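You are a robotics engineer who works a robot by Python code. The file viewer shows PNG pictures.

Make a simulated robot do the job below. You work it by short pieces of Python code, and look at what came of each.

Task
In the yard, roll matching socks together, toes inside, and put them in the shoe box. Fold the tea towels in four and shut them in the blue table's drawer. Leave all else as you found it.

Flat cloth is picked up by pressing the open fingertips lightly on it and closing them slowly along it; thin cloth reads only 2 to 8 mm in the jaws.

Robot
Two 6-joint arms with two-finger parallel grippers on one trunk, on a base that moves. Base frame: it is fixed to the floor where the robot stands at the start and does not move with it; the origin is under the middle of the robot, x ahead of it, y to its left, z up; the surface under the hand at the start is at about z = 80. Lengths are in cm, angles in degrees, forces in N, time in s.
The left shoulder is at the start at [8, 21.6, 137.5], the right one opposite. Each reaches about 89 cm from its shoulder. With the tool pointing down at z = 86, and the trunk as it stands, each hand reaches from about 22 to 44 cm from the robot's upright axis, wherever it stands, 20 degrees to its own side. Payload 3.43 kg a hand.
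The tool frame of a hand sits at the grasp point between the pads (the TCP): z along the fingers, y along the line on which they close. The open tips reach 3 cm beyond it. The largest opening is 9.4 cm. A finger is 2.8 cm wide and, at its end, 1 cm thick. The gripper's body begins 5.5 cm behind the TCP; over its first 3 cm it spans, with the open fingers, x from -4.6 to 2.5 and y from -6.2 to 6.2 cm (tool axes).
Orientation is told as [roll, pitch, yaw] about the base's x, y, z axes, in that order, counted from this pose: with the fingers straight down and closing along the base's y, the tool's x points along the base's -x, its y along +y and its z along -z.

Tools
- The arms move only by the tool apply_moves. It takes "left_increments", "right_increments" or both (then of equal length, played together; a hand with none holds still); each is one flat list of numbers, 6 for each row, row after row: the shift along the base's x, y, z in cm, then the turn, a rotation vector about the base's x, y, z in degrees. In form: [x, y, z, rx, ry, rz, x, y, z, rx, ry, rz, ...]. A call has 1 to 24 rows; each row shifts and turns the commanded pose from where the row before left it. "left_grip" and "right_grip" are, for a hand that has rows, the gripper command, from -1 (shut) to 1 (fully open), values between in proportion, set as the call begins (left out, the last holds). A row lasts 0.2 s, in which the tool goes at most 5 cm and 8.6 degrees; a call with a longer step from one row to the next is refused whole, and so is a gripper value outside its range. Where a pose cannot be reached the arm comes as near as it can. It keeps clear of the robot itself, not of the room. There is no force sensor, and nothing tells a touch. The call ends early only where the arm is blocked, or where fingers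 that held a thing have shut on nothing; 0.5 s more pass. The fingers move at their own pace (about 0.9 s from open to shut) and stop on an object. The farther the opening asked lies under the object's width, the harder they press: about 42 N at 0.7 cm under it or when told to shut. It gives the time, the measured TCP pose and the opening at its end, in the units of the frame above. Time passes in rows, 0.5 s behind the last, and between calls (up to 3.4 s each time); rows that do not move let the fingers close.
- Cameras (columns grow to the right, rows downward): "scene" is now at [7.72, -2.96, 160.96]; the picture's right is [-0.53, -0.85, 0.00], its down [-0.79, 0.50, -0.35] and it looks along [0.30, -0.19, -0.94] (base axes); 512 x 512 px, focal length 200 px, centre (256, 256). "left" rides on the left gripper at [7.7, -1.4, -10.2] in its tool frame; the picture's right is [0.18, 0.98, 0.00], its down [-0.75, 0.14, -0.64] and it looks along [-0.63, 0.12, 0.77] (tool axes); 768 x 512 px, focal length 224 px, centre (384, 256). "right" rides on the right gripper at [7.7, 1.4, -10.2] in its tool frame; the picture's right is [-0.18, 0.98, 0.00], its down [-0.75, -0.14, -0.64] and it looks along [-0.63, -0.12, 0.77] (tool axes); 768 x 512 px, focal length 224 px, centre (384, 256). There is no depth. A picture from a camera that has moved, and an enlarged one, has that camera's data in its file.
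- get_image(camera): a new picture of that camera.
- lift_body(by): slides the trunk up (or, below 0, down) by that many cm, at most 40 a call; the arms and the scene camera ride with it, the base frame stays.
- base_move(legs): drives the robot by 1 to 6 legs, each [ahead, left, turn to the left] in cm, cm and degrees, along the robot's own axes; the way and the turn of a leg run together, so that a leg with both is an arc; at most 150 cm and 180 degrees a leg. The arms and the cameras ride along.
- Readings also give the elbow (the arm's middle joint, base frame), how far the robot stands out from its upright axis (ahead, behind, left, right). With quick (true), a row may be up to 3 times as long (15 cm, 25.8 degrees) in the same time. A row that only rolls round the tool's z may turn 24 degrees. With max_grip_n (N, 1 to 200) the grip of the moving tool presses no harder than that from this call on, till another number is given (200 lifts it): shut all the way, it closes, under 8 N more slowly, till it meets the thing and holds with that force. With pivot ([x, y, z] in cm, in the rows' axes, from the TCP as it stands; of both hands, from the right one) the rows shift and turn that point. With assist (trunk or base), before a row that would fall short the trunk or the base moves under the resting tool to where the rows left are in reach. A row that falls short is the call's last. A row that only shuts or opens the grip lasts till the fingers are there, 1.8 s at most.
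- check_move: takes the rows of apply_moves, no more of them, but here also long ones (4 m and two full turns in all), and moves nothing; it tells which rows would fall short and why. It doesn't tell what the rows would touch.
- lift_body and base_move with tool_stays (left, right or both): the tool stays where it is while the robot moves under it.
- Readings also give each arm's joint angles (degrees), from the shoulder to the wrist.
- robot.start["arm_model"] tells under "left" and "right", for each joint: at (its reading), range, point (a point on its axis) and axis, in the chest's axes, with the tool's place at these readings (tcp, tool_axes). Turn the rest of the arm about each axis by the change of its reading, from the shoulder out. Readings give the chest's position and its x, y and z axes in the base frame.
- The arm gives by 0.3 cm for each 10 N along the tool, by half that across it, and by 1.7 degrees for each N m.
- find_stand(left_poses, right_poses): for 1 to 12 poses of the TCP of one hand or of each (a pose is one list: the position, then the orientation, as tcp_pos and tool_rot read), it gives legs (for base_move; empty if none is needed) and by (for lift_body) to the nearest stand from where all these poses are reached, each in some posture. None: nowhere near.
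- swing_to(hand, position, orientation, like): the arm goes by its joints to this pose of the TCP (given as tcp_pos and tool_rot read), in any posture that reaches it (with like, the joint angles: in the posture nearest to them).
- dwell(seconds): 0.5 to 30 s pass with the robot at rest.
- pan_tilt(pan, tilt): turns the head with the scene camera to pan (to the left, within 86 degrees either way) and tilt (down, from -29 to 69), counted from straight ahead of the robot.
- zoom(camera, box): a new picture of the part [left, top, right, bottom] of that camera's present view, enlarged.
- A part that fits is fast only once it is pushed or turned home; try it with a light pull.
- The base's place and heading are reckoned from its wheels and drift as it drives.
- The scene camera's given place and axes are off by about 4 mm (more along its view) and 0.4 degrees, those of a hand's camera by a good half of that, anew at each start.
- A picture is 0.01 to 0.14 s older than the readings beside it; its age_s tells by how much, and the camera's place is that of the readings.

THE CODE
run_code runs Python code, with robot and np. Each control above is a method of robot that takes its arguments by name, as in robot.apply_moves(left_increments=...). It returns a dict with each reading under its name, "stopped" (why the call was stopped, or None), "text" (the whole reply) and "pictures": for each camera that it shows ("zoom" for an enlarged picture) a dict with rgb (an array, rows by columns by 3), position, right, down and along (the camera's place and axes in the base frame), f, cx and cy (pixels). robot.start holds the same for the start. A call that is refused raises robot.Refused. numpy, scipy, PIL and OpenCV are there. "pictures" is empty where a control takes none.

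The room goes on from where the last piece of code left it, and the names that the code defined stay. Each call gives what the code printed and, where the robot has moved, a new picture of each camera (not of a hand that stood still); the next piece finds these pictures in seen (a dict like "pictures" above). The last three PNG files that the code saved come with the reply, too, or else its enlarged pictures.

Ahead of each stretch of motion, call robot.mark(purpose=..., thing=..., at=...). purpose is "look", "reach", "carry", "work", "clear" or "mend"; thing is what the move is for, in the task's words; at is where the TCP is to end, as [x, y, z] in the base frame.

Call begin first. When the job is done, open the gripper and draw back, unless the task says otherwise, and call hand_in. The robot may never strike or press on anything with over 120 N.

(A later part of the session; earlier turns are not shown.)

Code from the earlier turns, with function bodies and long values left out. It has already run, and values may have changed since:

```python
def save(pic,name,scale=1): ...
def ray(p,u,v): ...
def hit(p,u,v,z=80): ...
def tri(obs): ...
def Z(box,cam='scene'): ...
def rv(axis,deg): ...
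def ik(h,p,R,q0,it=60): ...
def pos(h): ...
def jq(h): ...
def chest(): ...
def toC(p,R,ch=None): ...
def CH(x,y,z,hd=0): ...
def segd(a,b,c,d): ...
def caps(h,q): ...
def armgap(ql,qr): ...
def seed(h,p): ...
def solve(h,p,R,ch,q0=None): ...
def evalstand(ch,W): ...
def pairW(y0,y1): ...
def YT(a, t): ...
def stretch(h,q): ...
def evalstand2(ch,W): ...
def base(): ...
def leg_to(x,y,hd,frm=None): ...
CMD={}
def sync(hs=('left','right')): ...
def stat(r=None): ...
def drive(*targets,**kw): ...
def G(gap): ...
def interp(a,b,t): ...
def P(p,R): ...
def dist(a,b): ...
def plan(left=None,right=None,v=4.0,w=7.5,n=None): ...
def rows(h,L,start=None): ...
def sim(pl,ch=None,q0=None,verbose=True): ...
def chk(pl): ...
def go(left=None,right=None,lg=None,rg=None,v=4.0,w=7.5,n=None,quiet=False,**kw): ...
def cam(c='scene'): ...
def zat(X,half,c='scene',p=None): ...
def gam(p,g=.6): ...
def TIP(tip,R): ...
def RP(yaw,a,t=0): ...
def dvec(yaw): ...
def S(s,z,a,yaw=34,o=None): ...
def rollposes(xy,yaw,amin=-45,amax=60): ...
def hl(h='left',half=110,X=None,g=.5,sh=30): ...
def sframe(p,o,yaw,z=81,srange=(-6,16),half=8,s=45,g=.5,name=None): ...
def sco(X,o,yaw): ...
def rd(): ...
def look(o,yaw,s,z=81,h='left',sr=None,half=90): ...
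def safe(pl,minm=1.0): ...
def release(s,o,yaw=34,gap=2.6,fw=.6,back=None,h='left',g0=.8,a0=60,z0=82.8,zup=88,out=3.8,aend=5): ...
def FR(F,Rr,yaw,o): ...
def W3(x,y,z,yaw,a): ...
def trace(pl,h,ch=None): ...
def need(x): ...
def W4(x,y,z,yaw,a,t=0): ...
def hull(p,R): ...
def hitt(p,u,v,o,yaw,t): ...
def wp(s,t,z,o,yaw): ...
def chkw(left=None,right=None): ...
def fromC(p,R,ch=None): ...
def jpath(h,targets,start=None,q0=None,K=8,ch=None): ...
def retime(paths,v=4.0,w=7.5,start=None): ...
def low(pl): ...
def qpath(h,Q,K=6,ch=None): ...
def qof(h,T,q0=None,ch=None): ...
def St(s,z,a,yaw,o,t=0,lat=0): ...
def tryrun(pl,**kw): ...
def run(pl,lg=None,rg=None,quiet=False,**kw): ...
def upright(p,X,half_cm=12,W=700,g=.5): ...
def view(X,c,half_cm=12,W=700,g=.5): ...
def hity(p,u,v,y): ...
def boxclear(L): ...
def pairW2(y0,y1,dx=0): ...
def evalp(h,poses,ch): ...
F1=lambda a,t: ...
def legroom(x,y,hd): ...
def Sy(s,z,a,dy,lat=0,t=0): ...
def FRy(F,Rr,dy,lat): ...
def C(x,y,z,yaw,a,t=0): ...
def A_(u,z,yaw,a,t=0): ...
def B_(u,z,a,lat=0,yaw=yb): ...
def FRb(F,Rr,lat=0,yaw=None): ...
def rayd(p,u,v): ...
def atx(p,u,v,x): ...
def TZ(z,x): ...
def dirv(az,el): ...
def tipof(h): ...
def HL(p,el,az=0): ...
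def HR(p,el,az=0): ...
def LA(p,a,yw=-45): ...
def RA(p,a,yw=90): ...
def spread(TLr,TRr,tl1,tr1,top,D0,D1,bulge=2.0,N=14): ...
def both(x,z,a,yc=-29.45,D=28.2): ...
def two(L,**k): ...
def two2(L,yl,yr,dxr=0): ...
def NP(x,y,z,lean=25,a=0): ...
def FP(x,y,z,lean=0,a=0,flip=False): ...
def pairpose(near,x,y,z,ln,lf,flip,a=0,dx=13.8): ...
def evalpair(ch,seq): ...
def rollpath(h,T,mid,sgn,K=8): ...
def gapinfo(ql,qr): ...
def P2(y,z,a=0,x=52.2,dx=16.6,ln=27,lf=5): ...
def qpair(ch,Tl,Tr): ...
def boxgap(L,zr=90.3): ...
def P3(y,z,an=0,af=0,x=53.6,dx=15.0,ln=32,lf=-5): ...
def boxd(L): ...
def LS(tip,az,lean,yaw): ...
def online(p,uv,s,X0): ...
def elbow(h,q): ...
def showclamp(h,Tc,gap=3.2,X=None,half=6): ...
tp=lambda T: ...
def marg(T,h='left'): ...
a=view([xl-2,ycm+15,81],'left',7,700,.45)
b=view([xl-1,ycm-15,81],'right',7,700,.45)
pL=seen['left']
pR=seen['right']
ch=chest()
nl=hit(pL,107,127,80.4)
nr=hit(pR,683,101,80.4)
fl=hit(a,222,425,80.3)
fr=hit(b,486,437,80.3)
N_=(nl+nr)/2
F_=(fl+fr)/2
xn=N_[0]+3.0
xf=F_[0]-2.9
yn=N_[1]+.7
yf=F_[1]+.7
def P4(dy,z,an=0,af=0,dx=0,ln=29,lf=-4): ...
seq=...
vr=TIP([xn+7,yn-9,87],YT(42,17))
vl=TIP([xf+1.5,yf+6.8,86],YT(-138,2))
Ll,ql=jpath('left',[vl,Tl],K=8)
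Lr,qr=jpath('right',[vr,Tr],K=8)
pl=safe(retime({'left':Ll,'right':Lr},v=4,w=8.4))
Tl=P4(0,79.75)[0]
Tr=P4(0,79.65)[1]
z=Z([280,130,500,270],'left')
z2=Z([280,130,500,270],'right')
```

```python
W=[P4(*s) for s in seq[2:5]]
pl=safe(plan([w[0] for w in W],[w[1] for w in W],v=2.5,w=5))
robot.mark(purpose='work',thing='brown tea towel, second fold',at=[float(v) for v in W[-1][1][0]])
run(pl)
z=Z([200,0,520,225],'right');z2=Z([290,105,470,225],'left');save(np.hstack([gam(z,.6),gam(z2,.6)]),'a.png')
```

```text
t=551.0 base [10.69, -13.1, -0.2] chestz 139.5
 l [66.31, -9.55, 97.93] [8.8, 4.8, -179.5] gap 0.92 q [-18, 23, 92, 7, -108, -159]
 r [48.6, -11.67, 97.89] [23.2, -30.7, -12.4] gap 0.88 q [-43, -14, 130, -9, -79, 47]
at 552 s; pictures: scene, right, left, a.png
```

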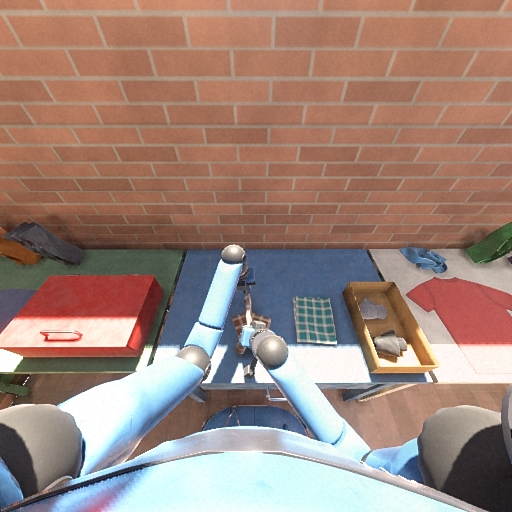

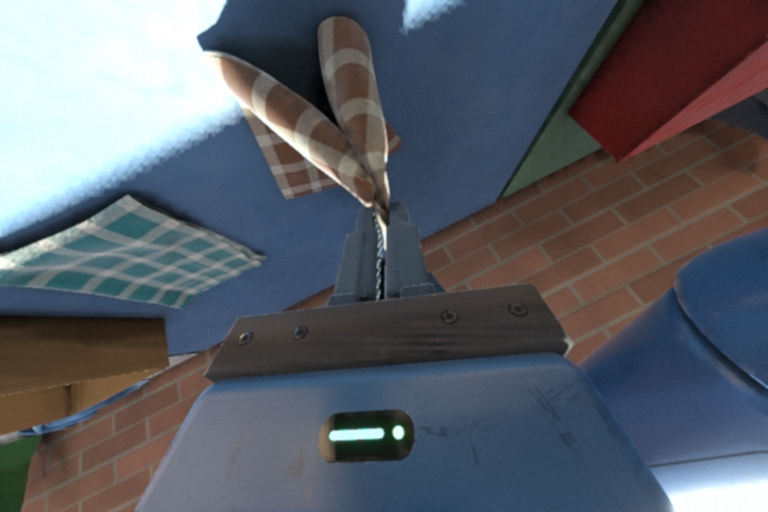

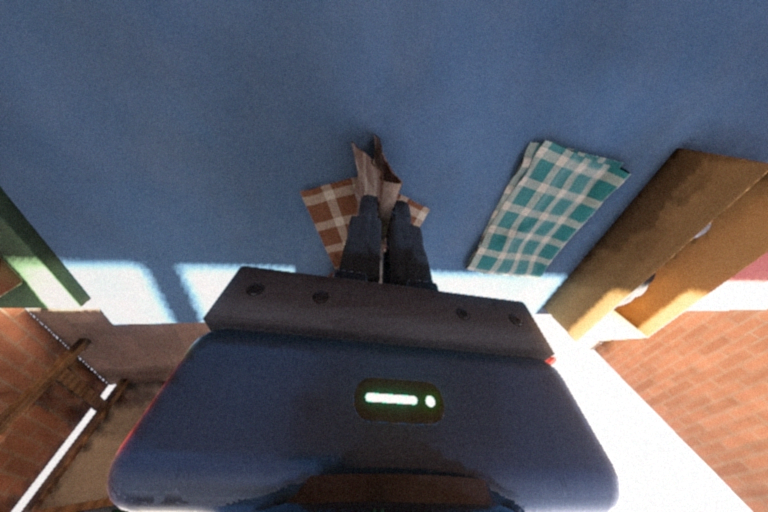

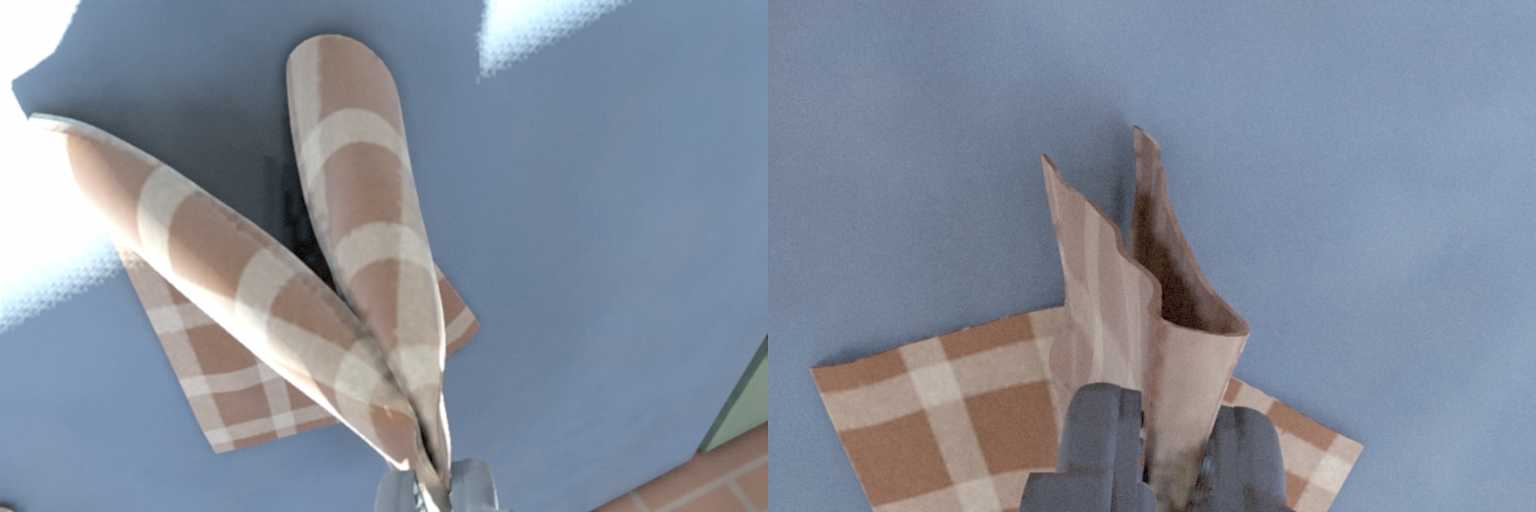

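```python
ch=chest()
WL=[LA([68,-9,103],21,-172),LA([74,-8,115],37,-145),LA([79,-8,125],50,-85),LA([80,-8,128],54,-5),LA([79,-8,129],57,75)]
Ll,ql=jpath('left',WL,K=6);print([q.round() for q in ql])
pl=retime({'left':Ll},v=4,w=8.4);sim(pl)
# final holds for the doubled strip
def LH(p,dip,az=-90): return TIP(p,TZ(dirv(az,-dip),[0,0,1]))
for x,z,dip,az in((78,124,15,-65),(78,124,20,-80),(72,120,15,-80),(64,114,15,-85),(57,107,18,-88),(48,99.5,20,-90),(50,95,22,-90),(58,88,25,-90),(66,83,28,-90)):
    q,e=ik('left',*toC(*LH([x,-7,z],dip,az),ch),np.array([10,20,100,70,-85,110.]),80);print(x,z,dip,az,round(e,1),q.round())
```

```text
[array([ -23.,   23.,  107.,   -9., -110., -153.]), array([ -22.,   32.,  112.,  -14., -108., -131.]), array([ -22.,   40.,  110.,  -17., -102.,  -74.]), array([ -22.,   43.,  110.,  -18., -100.,    5.]), array([-22.,  41., 113., -19., -99.,  85.])]
sim rows 33 {'left': 'err 0.0 margin 5 step 8 q [-22  41 113 -19 -99  85]'} armgap 3.1
78 124 15 -65 0.0 [  6.  34.  97.  66. -86. 135.]
78 124 20 -80 0.0 [  6.  44.  83.  72. -99. 126.]
72 120 15 -80 0.0 [  8.  31.  95.  77. -97. 126.]
64 114 15 -85 0.0 [   9.   18.  104.   79. -101.  121.]
57 107 18 -88 0.0 [  10.    6.  109.   77. -105.  113.]
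48 99.5 20 -90 0.0 [  13.   -9.  113.   73. -106.  100.]
50 95 22 -90 0.0 [  11.   -6.  104.   69. -103.   93.]
58 88 25 -90 0.0 [  8.   7.  79.  64. -96.  83.]
66 83 28 -90 0.0 [  6.  25.  45.  62. -86.  70.]
at 552 s; pictures: none, as the robot has not moved
```

```python
TWr=TIP([70,-31,114],YT(62,86))
WR=[TIP(tipof('right')+[-1.5,-2,3],CMD['right'][1]),TIP([54,-28,102],YT(10,45)),TWr]
Lr,qr=jpath('right',WR,K=6);print([q.round() for q in qr])
pr=retime({'right':Lr},v=3.6,w=8.4)['right'];pr=[CMD['right']]*2+pr
pll=[CMD['left']]*4+pl['left'];pr=pr+[pr[-1]]*(len(pll)-len(pr))
pl2=safe({'left':pll,'right':pr});sim(pl2)
robot.mark(purpose='mend',thing='brown tea towel, hang it by the middle of its hem',at=[float(v) for v in WL[-1][0]])
run(pl2,rg=3.6);robot.dwell(seconds=1.5)
A=view([79,-8,110],'scene',25,900,.55);B=view([79,-8,114],'right',14,900,.42)
save(np.hstack([A['rgb'],B['rgb']]),'a.png')
```

```text
[array([-41., -16., 137.,  -8., -84.,  45.]), array([-11., -21., 144.,  -1., -78.,   1.]), array([ 23.,  15.,  99.,  84., -87., -65.])]
sim rows 37 {'left': 'err 0.0 margin 5 step 8 q [-22  41 113 -19 -99  85]', 'right': 'err 0.0 margin 4 step 10 q [ 23  15  99  84 -87 -65]'} armgap 3.4
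t=561.2 base [10.69, -13.1, -0.2] chestz 139.5
 l [76.53, -8.02, 130.65] [-55.9, -12.4, 81.8] gap 0.26 q [-22, 41, 113, -19, -99, 85]
 r [68.6, -33.64, 114.19] [1.6, -85.8, 60.4] gap 3.56 q [23, 16, 100, 84, -88, -64]
at 565 s; pictures: scene, right, left, a.png
```

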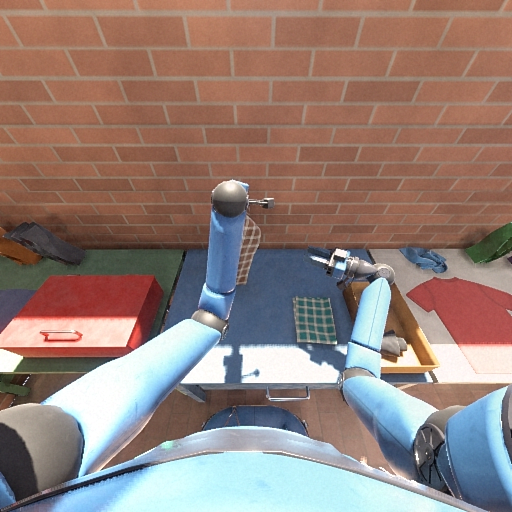

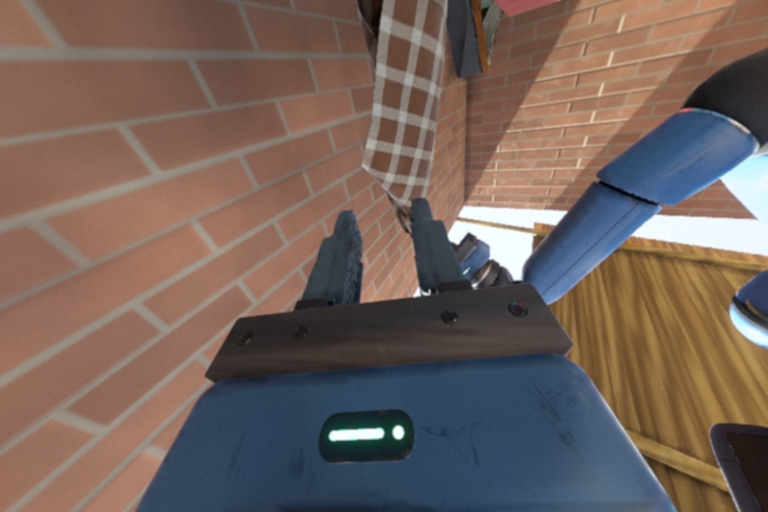

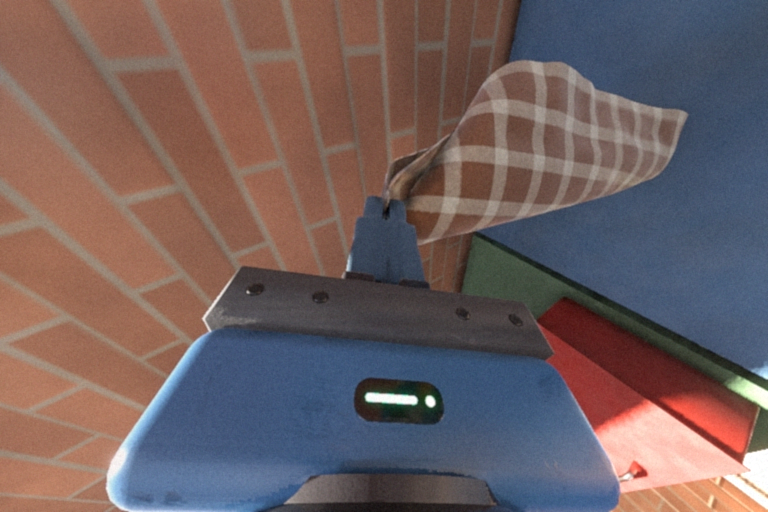

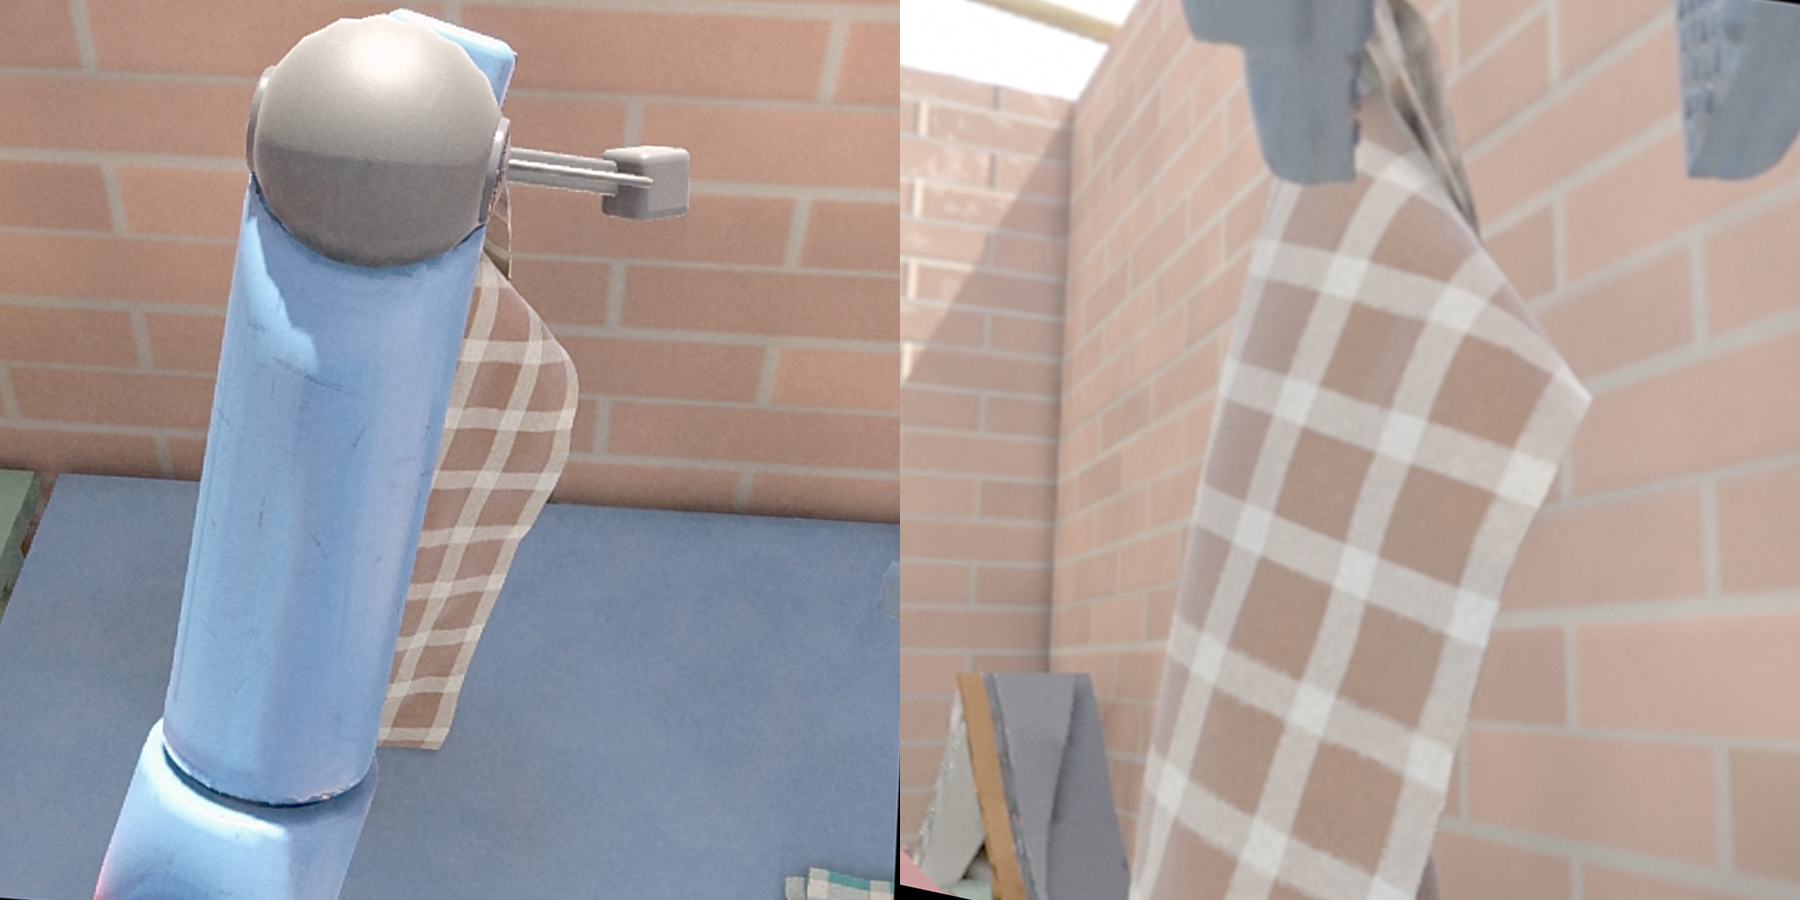

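```python
z=Z([360,40,660,240],'left');save(gam(z,.5),'a.png',1.6)
save(view([80,-8,105],'right',20,1000,.42),'b.png')
```

```text
at 567 s; pictures: a.png, b.png
```

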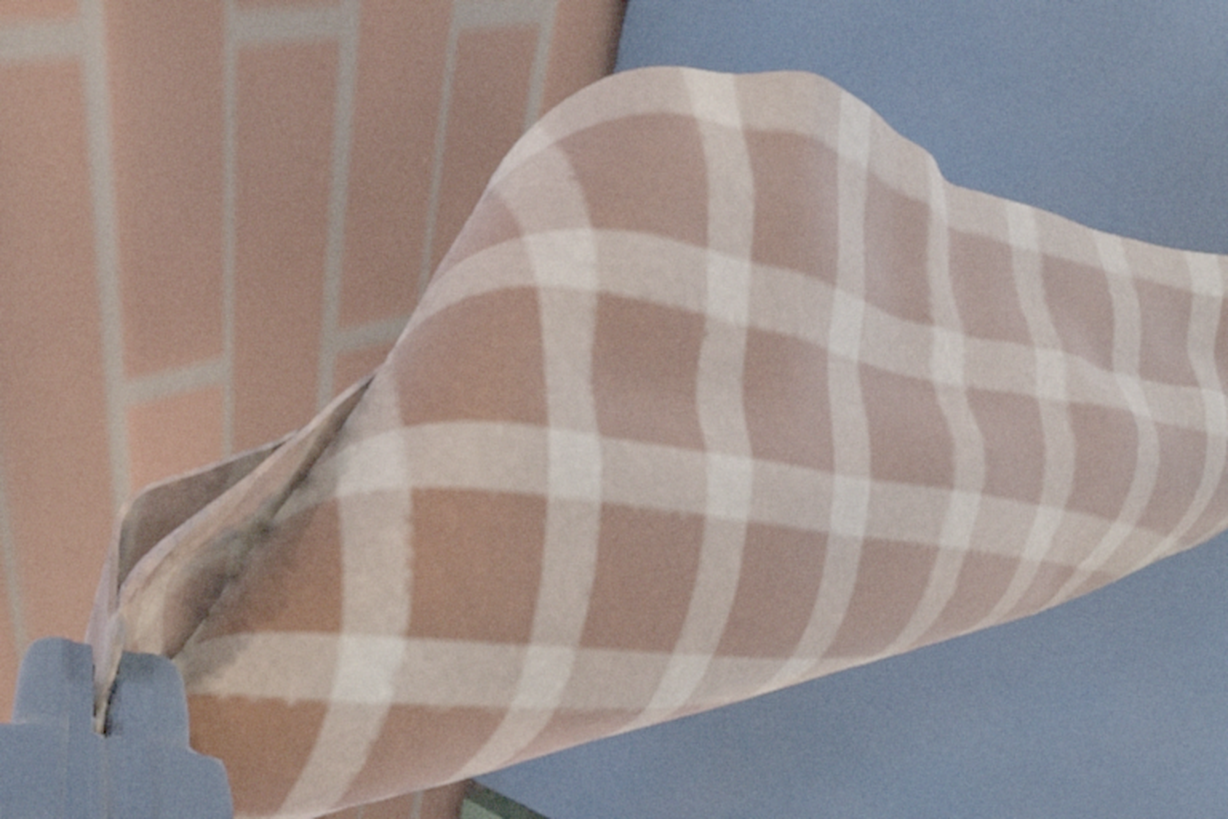

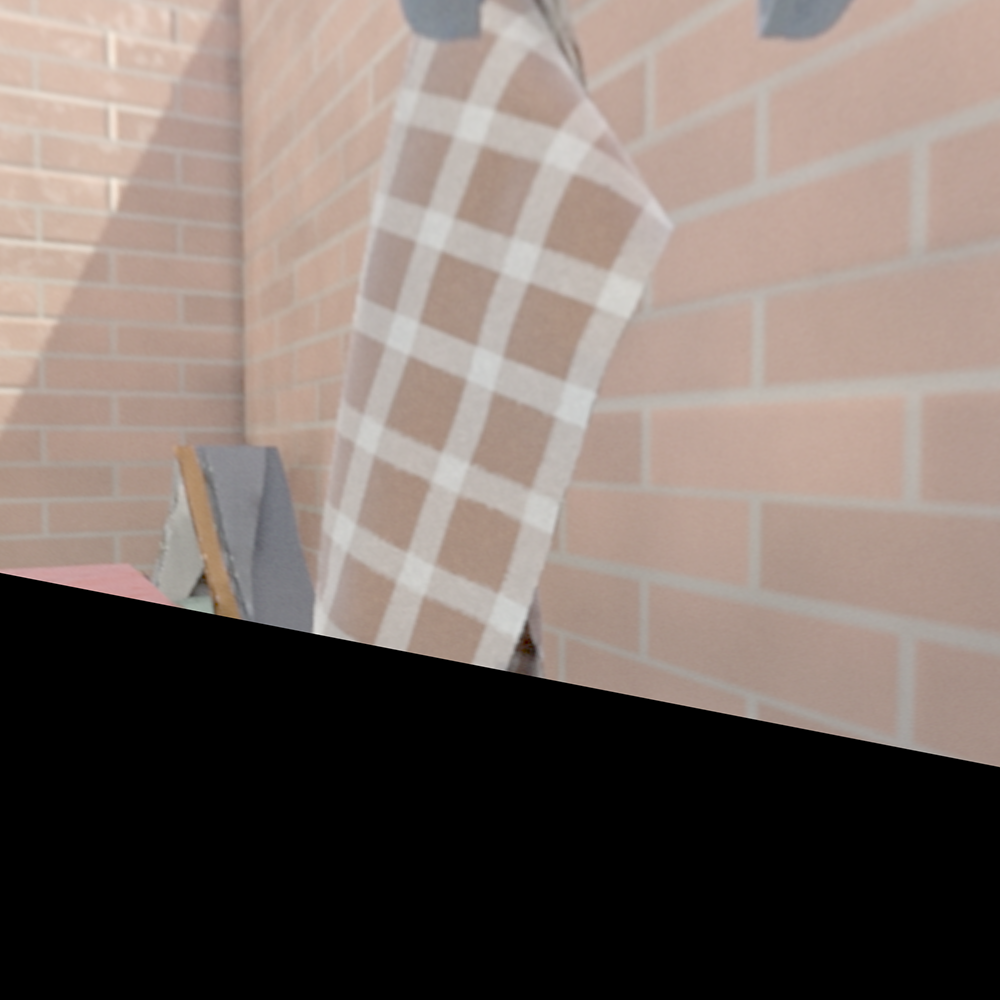

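```python
WL=[LA([79.5,-7,129],53,10),LA([80,-5.5,129],50,-55),LA([80,-4,129],48,-115)]
Ll,ql=jpath('left',WL,K=4);print([q.round() for q in ql])
pl=safe(retime({'left':Ll},v=4,w=15));print(len(pl['left']))
pl=safe(retime({'left':Ll},v=4,w=8.5))
robot.mark(purpose='mend',thing='brown tea towel, turn its top corners to the right hand',at=[float(v) for v in WL[-1][0]])
run(pl);robot.dwell(seconds=1.5)
A=view([79,-6,112],'scene',20,900,.55);B=view([79,-6,115],'right',14,900,.42)
save(np.hstack([A['rgb'],B['rgb']]),'a.png')
```

```text
[array([ -20.,   44.,  111.,  -17., -103.,   19.]), array([ -18.,   46.,  109.,  -14., -106.,  -47.]), array([ -16.,   47.,  109.,  -13., -108., -108.])]
13
t=572.4 base [10.69, -13.11, -0.2] chestz 139.5
 l [77.84, -3.94, 130.95] [45.5, 18.3, -107.2] gap 0.26 q [-16, 46, 109, -12, -108, -108]
 r [68.61, -33.65, 114.18] [1.7, -85.8, 60.3] gap 3.56 q [23, 16, 100, 84, -88, -64]
at 577 s; pictures: scene, left, a.png
```

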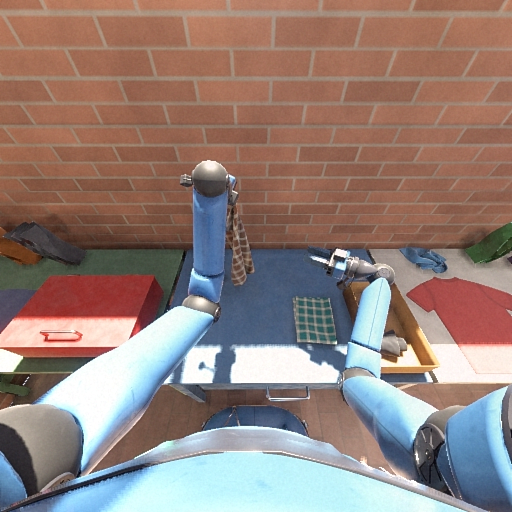

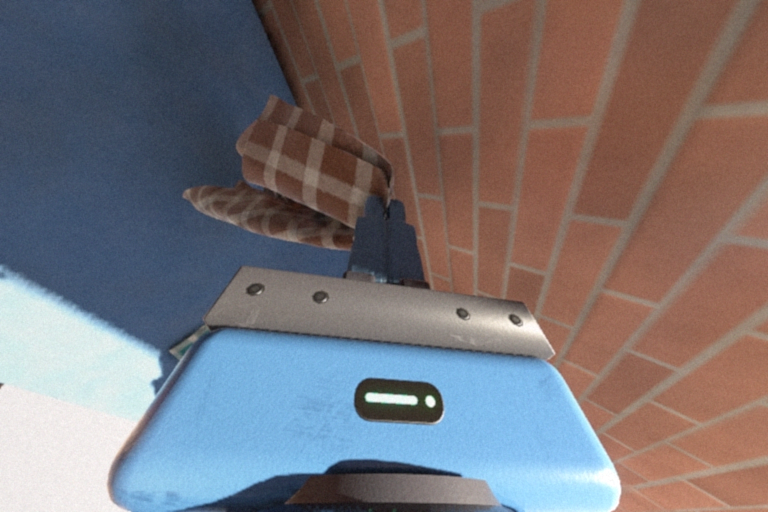

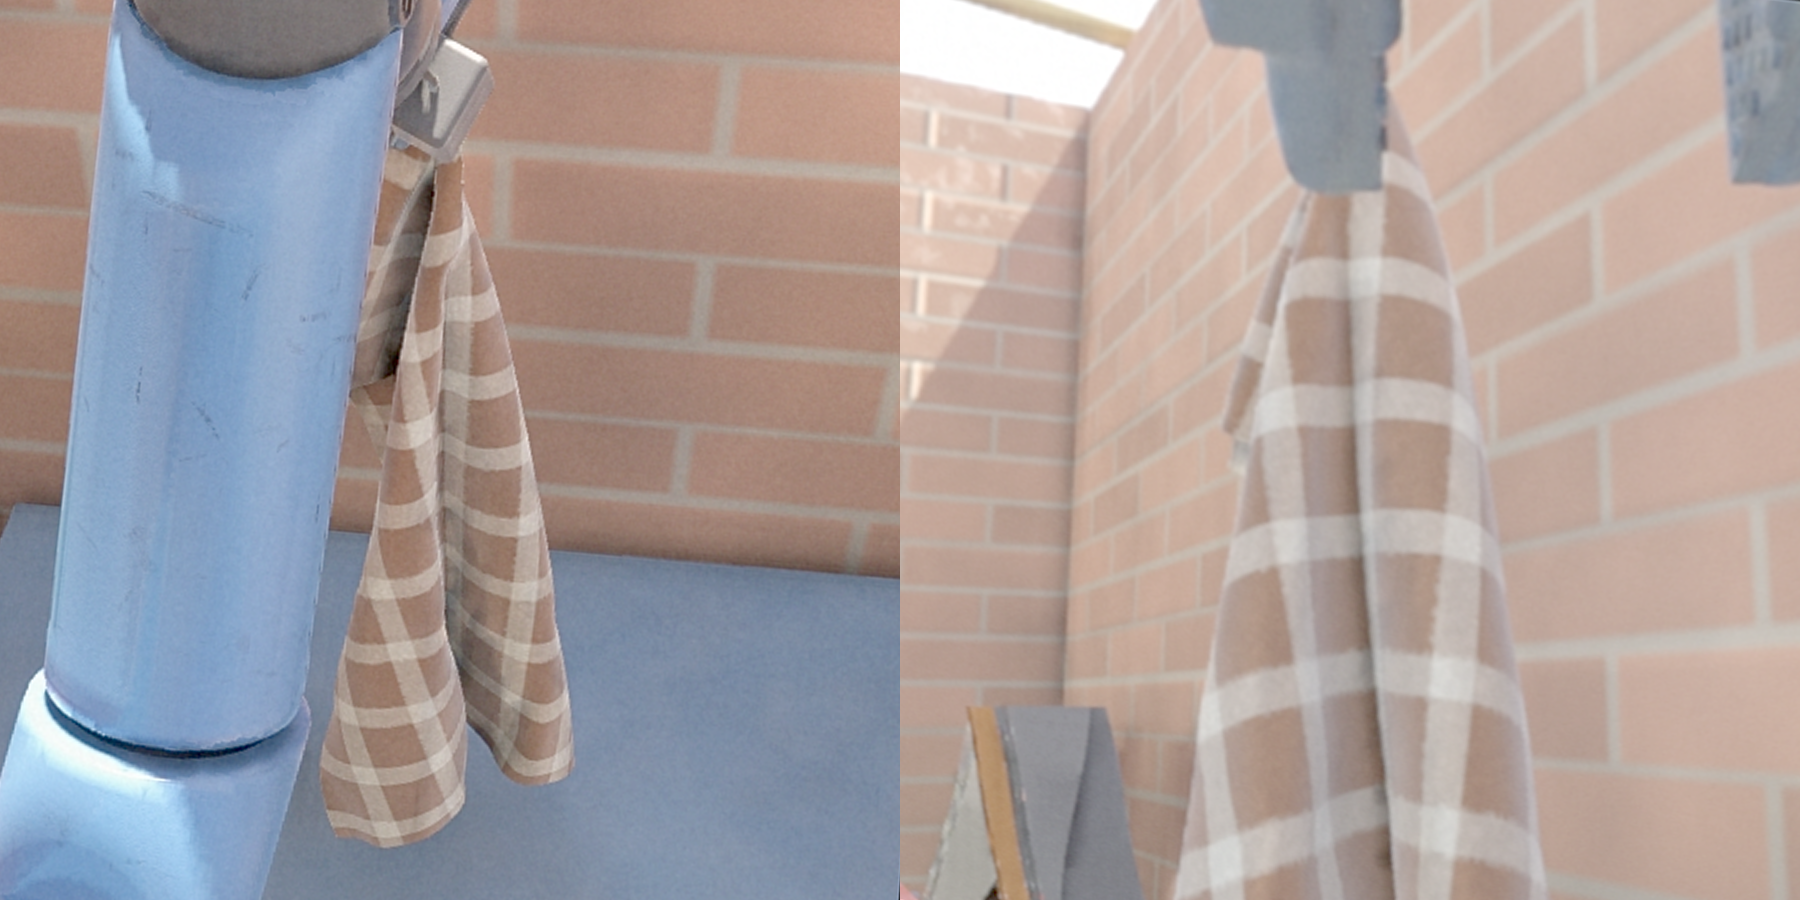

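```python
save(view([79,-1,117],'left',9,1000,.42),'a.png')
save(view([79,-3,117],'scene',8,900,.55),'b.png')
```

```text
at 578 s; pictures: a.png, b.png
```

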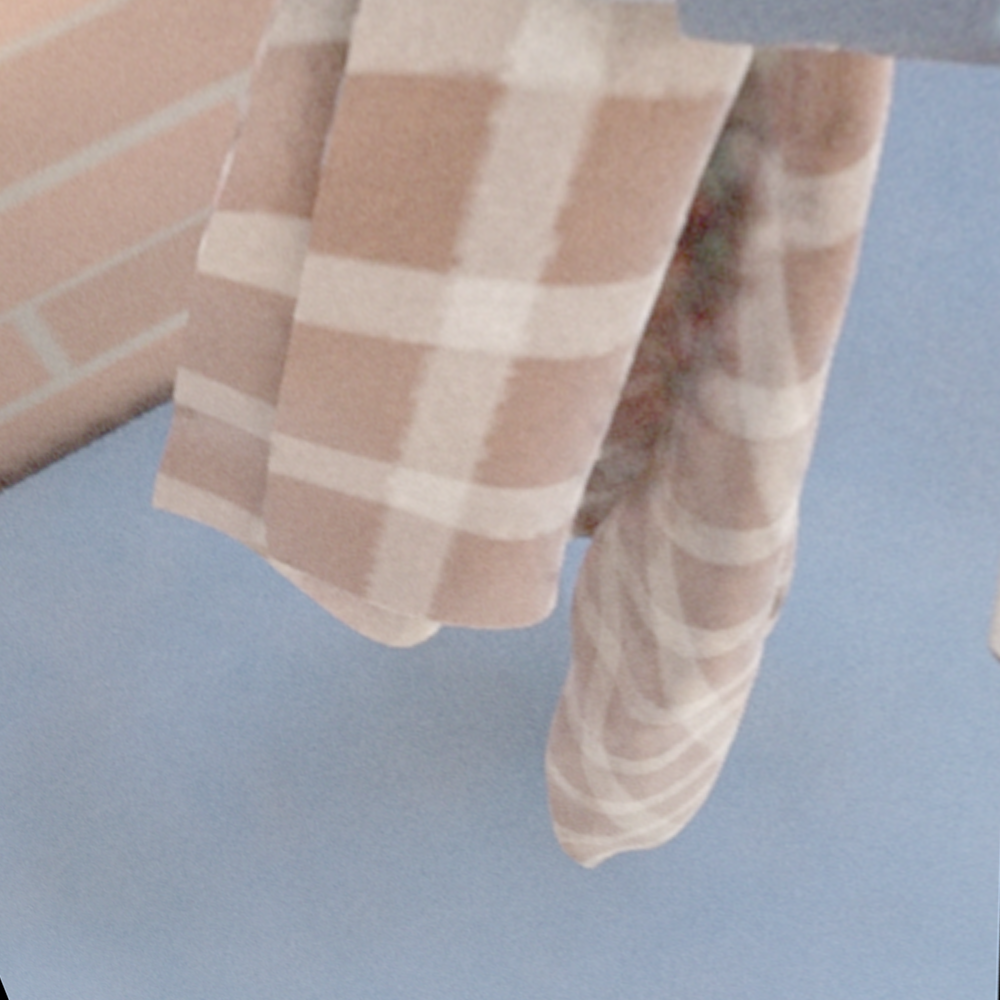

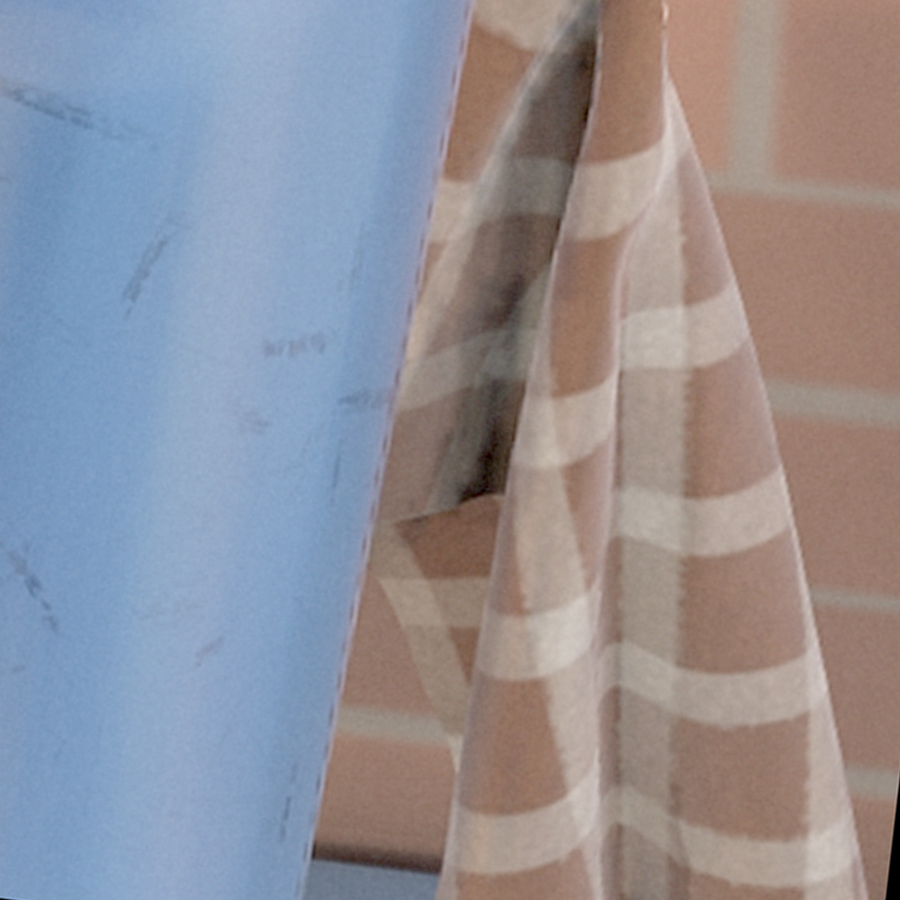

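```python
V=view([79,-1,117],'left',9,1000,.42);tl0=tipof('left')
for (u,v),Lm in(((153,507),14.3),((268,556),12.9)):
    d=ray(V,u,v);o=V['position'];s=np.linspace(5,40,700);P_=o+s[:,None]*d;k=np.argmin(abs(np.linalg.norm(P_-tl0-[0,1.4,0],axis=1)-Lm)+(P_[:,2]>125)*99);print(P_[k].round(1))
    if Lm>14: Xo=P_[k]
print(online(V,[(400,645)],[6.5],Xo))
def me(h,T,q0=None):
    q,e=ik(h,*toC(*T,ch),jq(h) if q0 is None else q0,80);return round(e,1),q.round()
for tl in([70,-10,127],[72,-14,127],[68,-14,126]):
  for az,pt in((-85,68),(-95,72),(-85,60)):
    R=rv([0,0,1],az)@LA([0,0,0],pt,-120)[1]
    print(tl,az,pt,me('left',TIP(tl,R)),me('right',TIP(np.array(tl)+[6,0,-13],YT(90,86))))
```

```text
[ 82.3   4.4 116.7]
[ 80.1   3.1 117.4]
[(array([-139.,  -48.]), 0), (array([203.,  26.]), 0)]
[70, -10, 127] -85 68 (0.0, array([   4.,   40.,  100.,   74., -106., -162.])) (0.0, array([ -1.,  38.,  63.,  86., -90., -79.]))
[70, -10, 127] -95 72 (0.0, array([   4.,   43.,   90.,   82., -109., -170.])) (0.0, array([ -1.,  38.,  63.,  86., -90., -79.]))
[70, -10, 127] -85 60 (0.0, array([   2.,   43.,  101.,   69., -112., -160.])) (0.0, array([ -1.,  38.,  63.,  86., -90., -79.]))
[72, -14, 127] -85 68 (0.0, array([  -1.,   42.,   96.,   71., -102., -164.])) (0.0, array([  3.,  42.,  55.,  86., -93., -83.]))
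[72, -14, 127] -95 72 (0.0, array([  -0.,   45.,   85.,   79., -105., -172.])) (0.0, array([  3.,  42.,  55.,  86., -93., -83.]))
[72, -14, 127] -85 60 (0.0, array([  -3.,   45.,   96.,   65., -108., -161.])) (0.0, array([  3.,  42.,  55.,  86., -93., -83.]))
[68, -14, 126] -85 68 (0.0, array([  -1.,   36.,  105.,   71., -103., -160.])) (0.0, array([  3.,  34.,  68.,  87., -94., -78.]))
[68, -14, 126] -95 72 (0.0, array([  -0.,   39.,   95.,   80., -106., -168.])) (0.0, array([  3.,  34.,  68.,  87., -94., -78.]))
[68, -14, 126] -85 60 (0.0, array([  -3.,   40.,  105.,   66., -110., -157.])) (0.0, array([  3.,  34.,  68.,  87., -94., -78.]))
at 578 s; pictures: 1207_zoom.png
```

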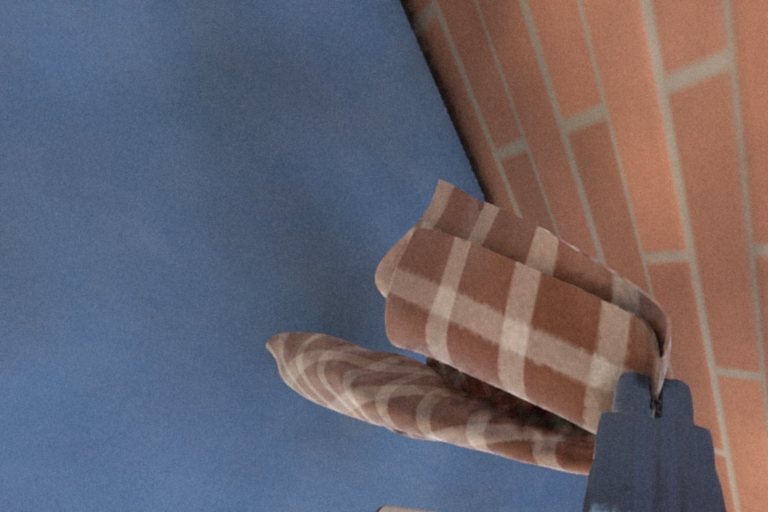

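```python
Rl0=CMD['left'][1];bx,by,hd=base()
for cz in(139.5,150,156):
  c2=CH(chest()[0][0],chest()[0][1],cz,hd)
  for tl,az in(([68,-12,129],-95),([68,-16,129],-105),([64,-14,129],-100)):
    Rz=rv([0,0,1],az);Xc_=np.array(tl)+Rz@(Xo-tl0);out=[]
    q,e=ik('left',*toC(*TIP(tl,Rz@Rl0),c2),np.array([0,40,100,70,-106,-160.]),80);out.append((round(e,1),q.round()))
    for a2,el in((221+az-10,-30),(221+az-20,-25)):
        q,e=ik('right',*toC(*TIP(Xc_+[0,2,0],YT(a2,90+el)),c2),np.array([0,38,63,80,-90,-79.]),80);out.append((a2,round(e,1),q.round()))
    print(cz,tl,az,Xc_.round(),out)
```

```text
139.5 [68, -12, 129] -95 [ 76. -15. 117.] [(5.2, array([  -3.,   52.,   97.,   66., -115., -155.])), (116, 0.0, array([  -3.,   64.,   35.,   61., -115.,  -94.])), (106, 0.0, array([  -1.,   54.,   52.,   69., -110.,  -81.]))]
139.5 [68, -16, 129] -105 [ 75. -20. 117.] [(5.5, array([  -8.,   55.,   88.,   66., -115., -163.])), (106, 0.6, array([   3.,   53.,   57.,   66., -115.,  -80.])), (96, 0.0, array([   5.,   46.,   69.,   71., -109.,  -71.]))]
139.5 [64, -14, 129] -100 [ 72. -18. 117.] [(6.5, array([  -6.,   49.,  102.,   70., -115., -152.])), (111, 2.3, array([   0.,   49.,   66.,   68., -115.,  -77.])), (101, 0.0, array([   2.,   42.,   75.,   72., -112.,  -69.]))]
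150 [68, -12, 129] -95 [ 76. -15. 117.] [(2.4, array([  -3.,   39.,   97.,   59., -115., -168.])), (116, 1.2, array([  -3.,   71.,    3.,   54., -100., -116.])), (106, 0.0, array([  -1.,   54.,   33.,   64., -103.,  -99.]))]
150 [68, -16, 129] -105 [ 75. -20. 117.] [(3.0, array([  -8.,   44.,   88.,   59., -115., -172.])), (106, 0.0, array([   3.,   50.,   44.,   60., -109.,  -96.])), (96, 0.0, array([   5.,   42.,   56.,   66., -103.,  -87.]))]
150 [64, -14, 129] -100 [ 72. -18. 117.] [(3.8, array([  -6.,   37.,  102.,   62., -115., -166.])), (111, 0.0, array([  -0.,   45.,   54.,   61., -113.,  -92.])), (101, 0.0, array([   2.,   38.,   64.,   67., -107.,  -84.]))]
156 [68, -12, 129] -95 [ 76. -15. 117.] [(1.2, array([  -3.,   34.,   94.,   55., -115., -172.])), (116, 3.1, array([  -3.,   66.,    3.,   52.,  -97., -120.])), (106, 1.1, array([  -1.,   64.,    3.,   61.,  -92., -117.]))]
156 [68, -16, 129] -105 [ 75. -20. 117.] [(3.6, array([  -8.,   39.,   85.,   56., -115., -172.])), (106, 0.0, array([   3.,   55.,   24.,   56., -101., -109.])), (96, 0.0, array([  5.,  43.,  44.,  64., -99., -98.]))]
156 [64, -14, 129] -100 [ 72. -18. 117.] [(1.7, array([  -6.,   31.,  100.,   57., -115., -172.])), (111, 0.0, array([  -0.,   46.,   42.,   58., -107., -103.])), (101, 0.0, array([   2.,   38.,   53.,   65., -102.,  -95.]))]
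at 578 s; pictures: none, as the robot has not moved
```

```python
tl=np.array([69,-10,128.])
Ll=[TIP(tl0+(tl-tl0)*t,rv([0,0,1],-90*t)@LA([0,0,0],48+21*min(1,1.3*t),-115)[1]) for t in np.linspace(0,1,14)[1:]]
pl=safe(retime({'left':Ll},v=4,w=8));sim(pl)
robot.mark(purpose='mend',thing='brown tea towel, turn its top corner to the right hand',at=[float(v) for v in Ll[-1][0]])
run(pl);robot.dwell(seconds=1.5)
A=view([72,-12,117],'scene',15,900,.55);B=view([73,-12,116],'right',11,900,.42)
save(np.hstack([A['rgb'],B['rgb']]),'a.png')
```

```text
sim rows 12 {'left': 'err 0.0 margin 7 step 9 q [   4   41   98   79 -108 -158]'} armgap 23.0
t=581.2 base [10.68, -13.1, -0.2] chestz 139.5
 l [68.96, -7.15, 129.06] [67.0, 23.3, 170.4] gap 0.26 q [4, 41, 98, 79, -108, -158]
 r [68.59, -33.64, 114.19] [1.6, -85.8, 60.4] gap 3.56 q [23, 16, 100, 84, -87, -64]
at 585 s; pictures: scene, left, a.png
```

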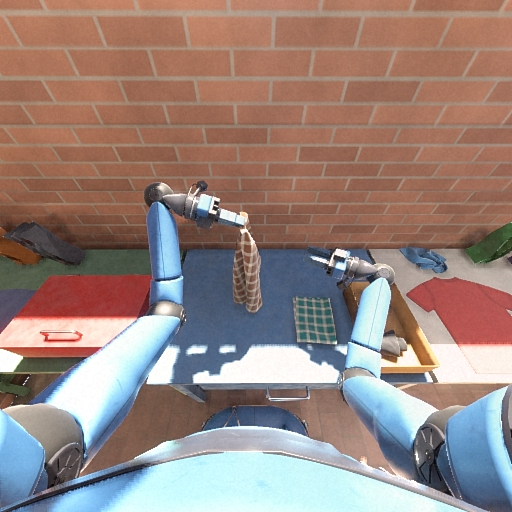

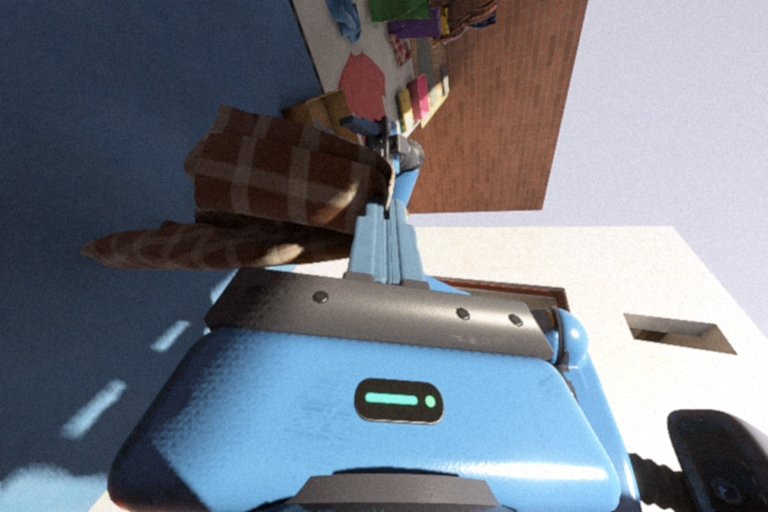

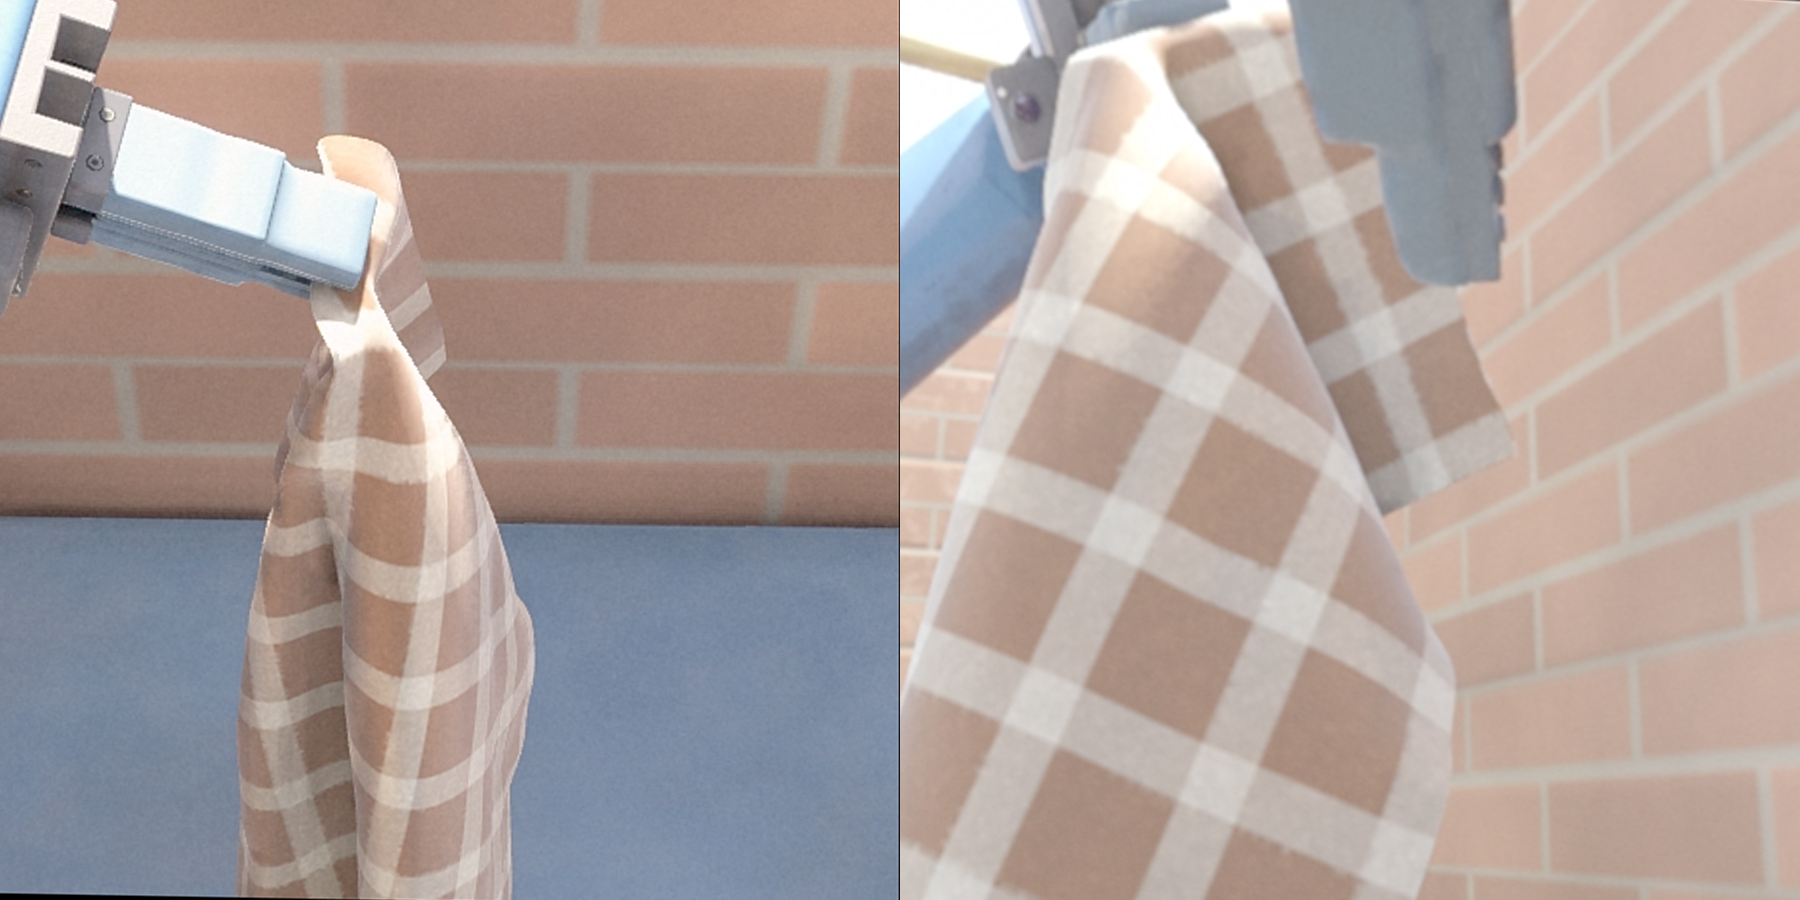

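```python
pL=cam('left')
X1,e=tri([(A,446,362),(B,616,457),(pL,222,105)]);print(X1,e)
X2,e=tri([(A,430,296),(B,562,303)]);print(X2,e,X2-X1)
V=view(X1,'left',7,900,.4);B2=view(X1,'right',7,900,.42);save(np.hstack([V['rgb'],B2['rgb']]),'a.png')
```

```text
[ 77.46749023 -11.99528347 116.28761399] [0.3, 0.07, 0.33]
[ 76.22210361 -11.34870779 120.3465137 ] [0.19, 0.19] [-1.24538662  0.64657567  4.0588997 ]
at 586 s; pictures: a.png
```

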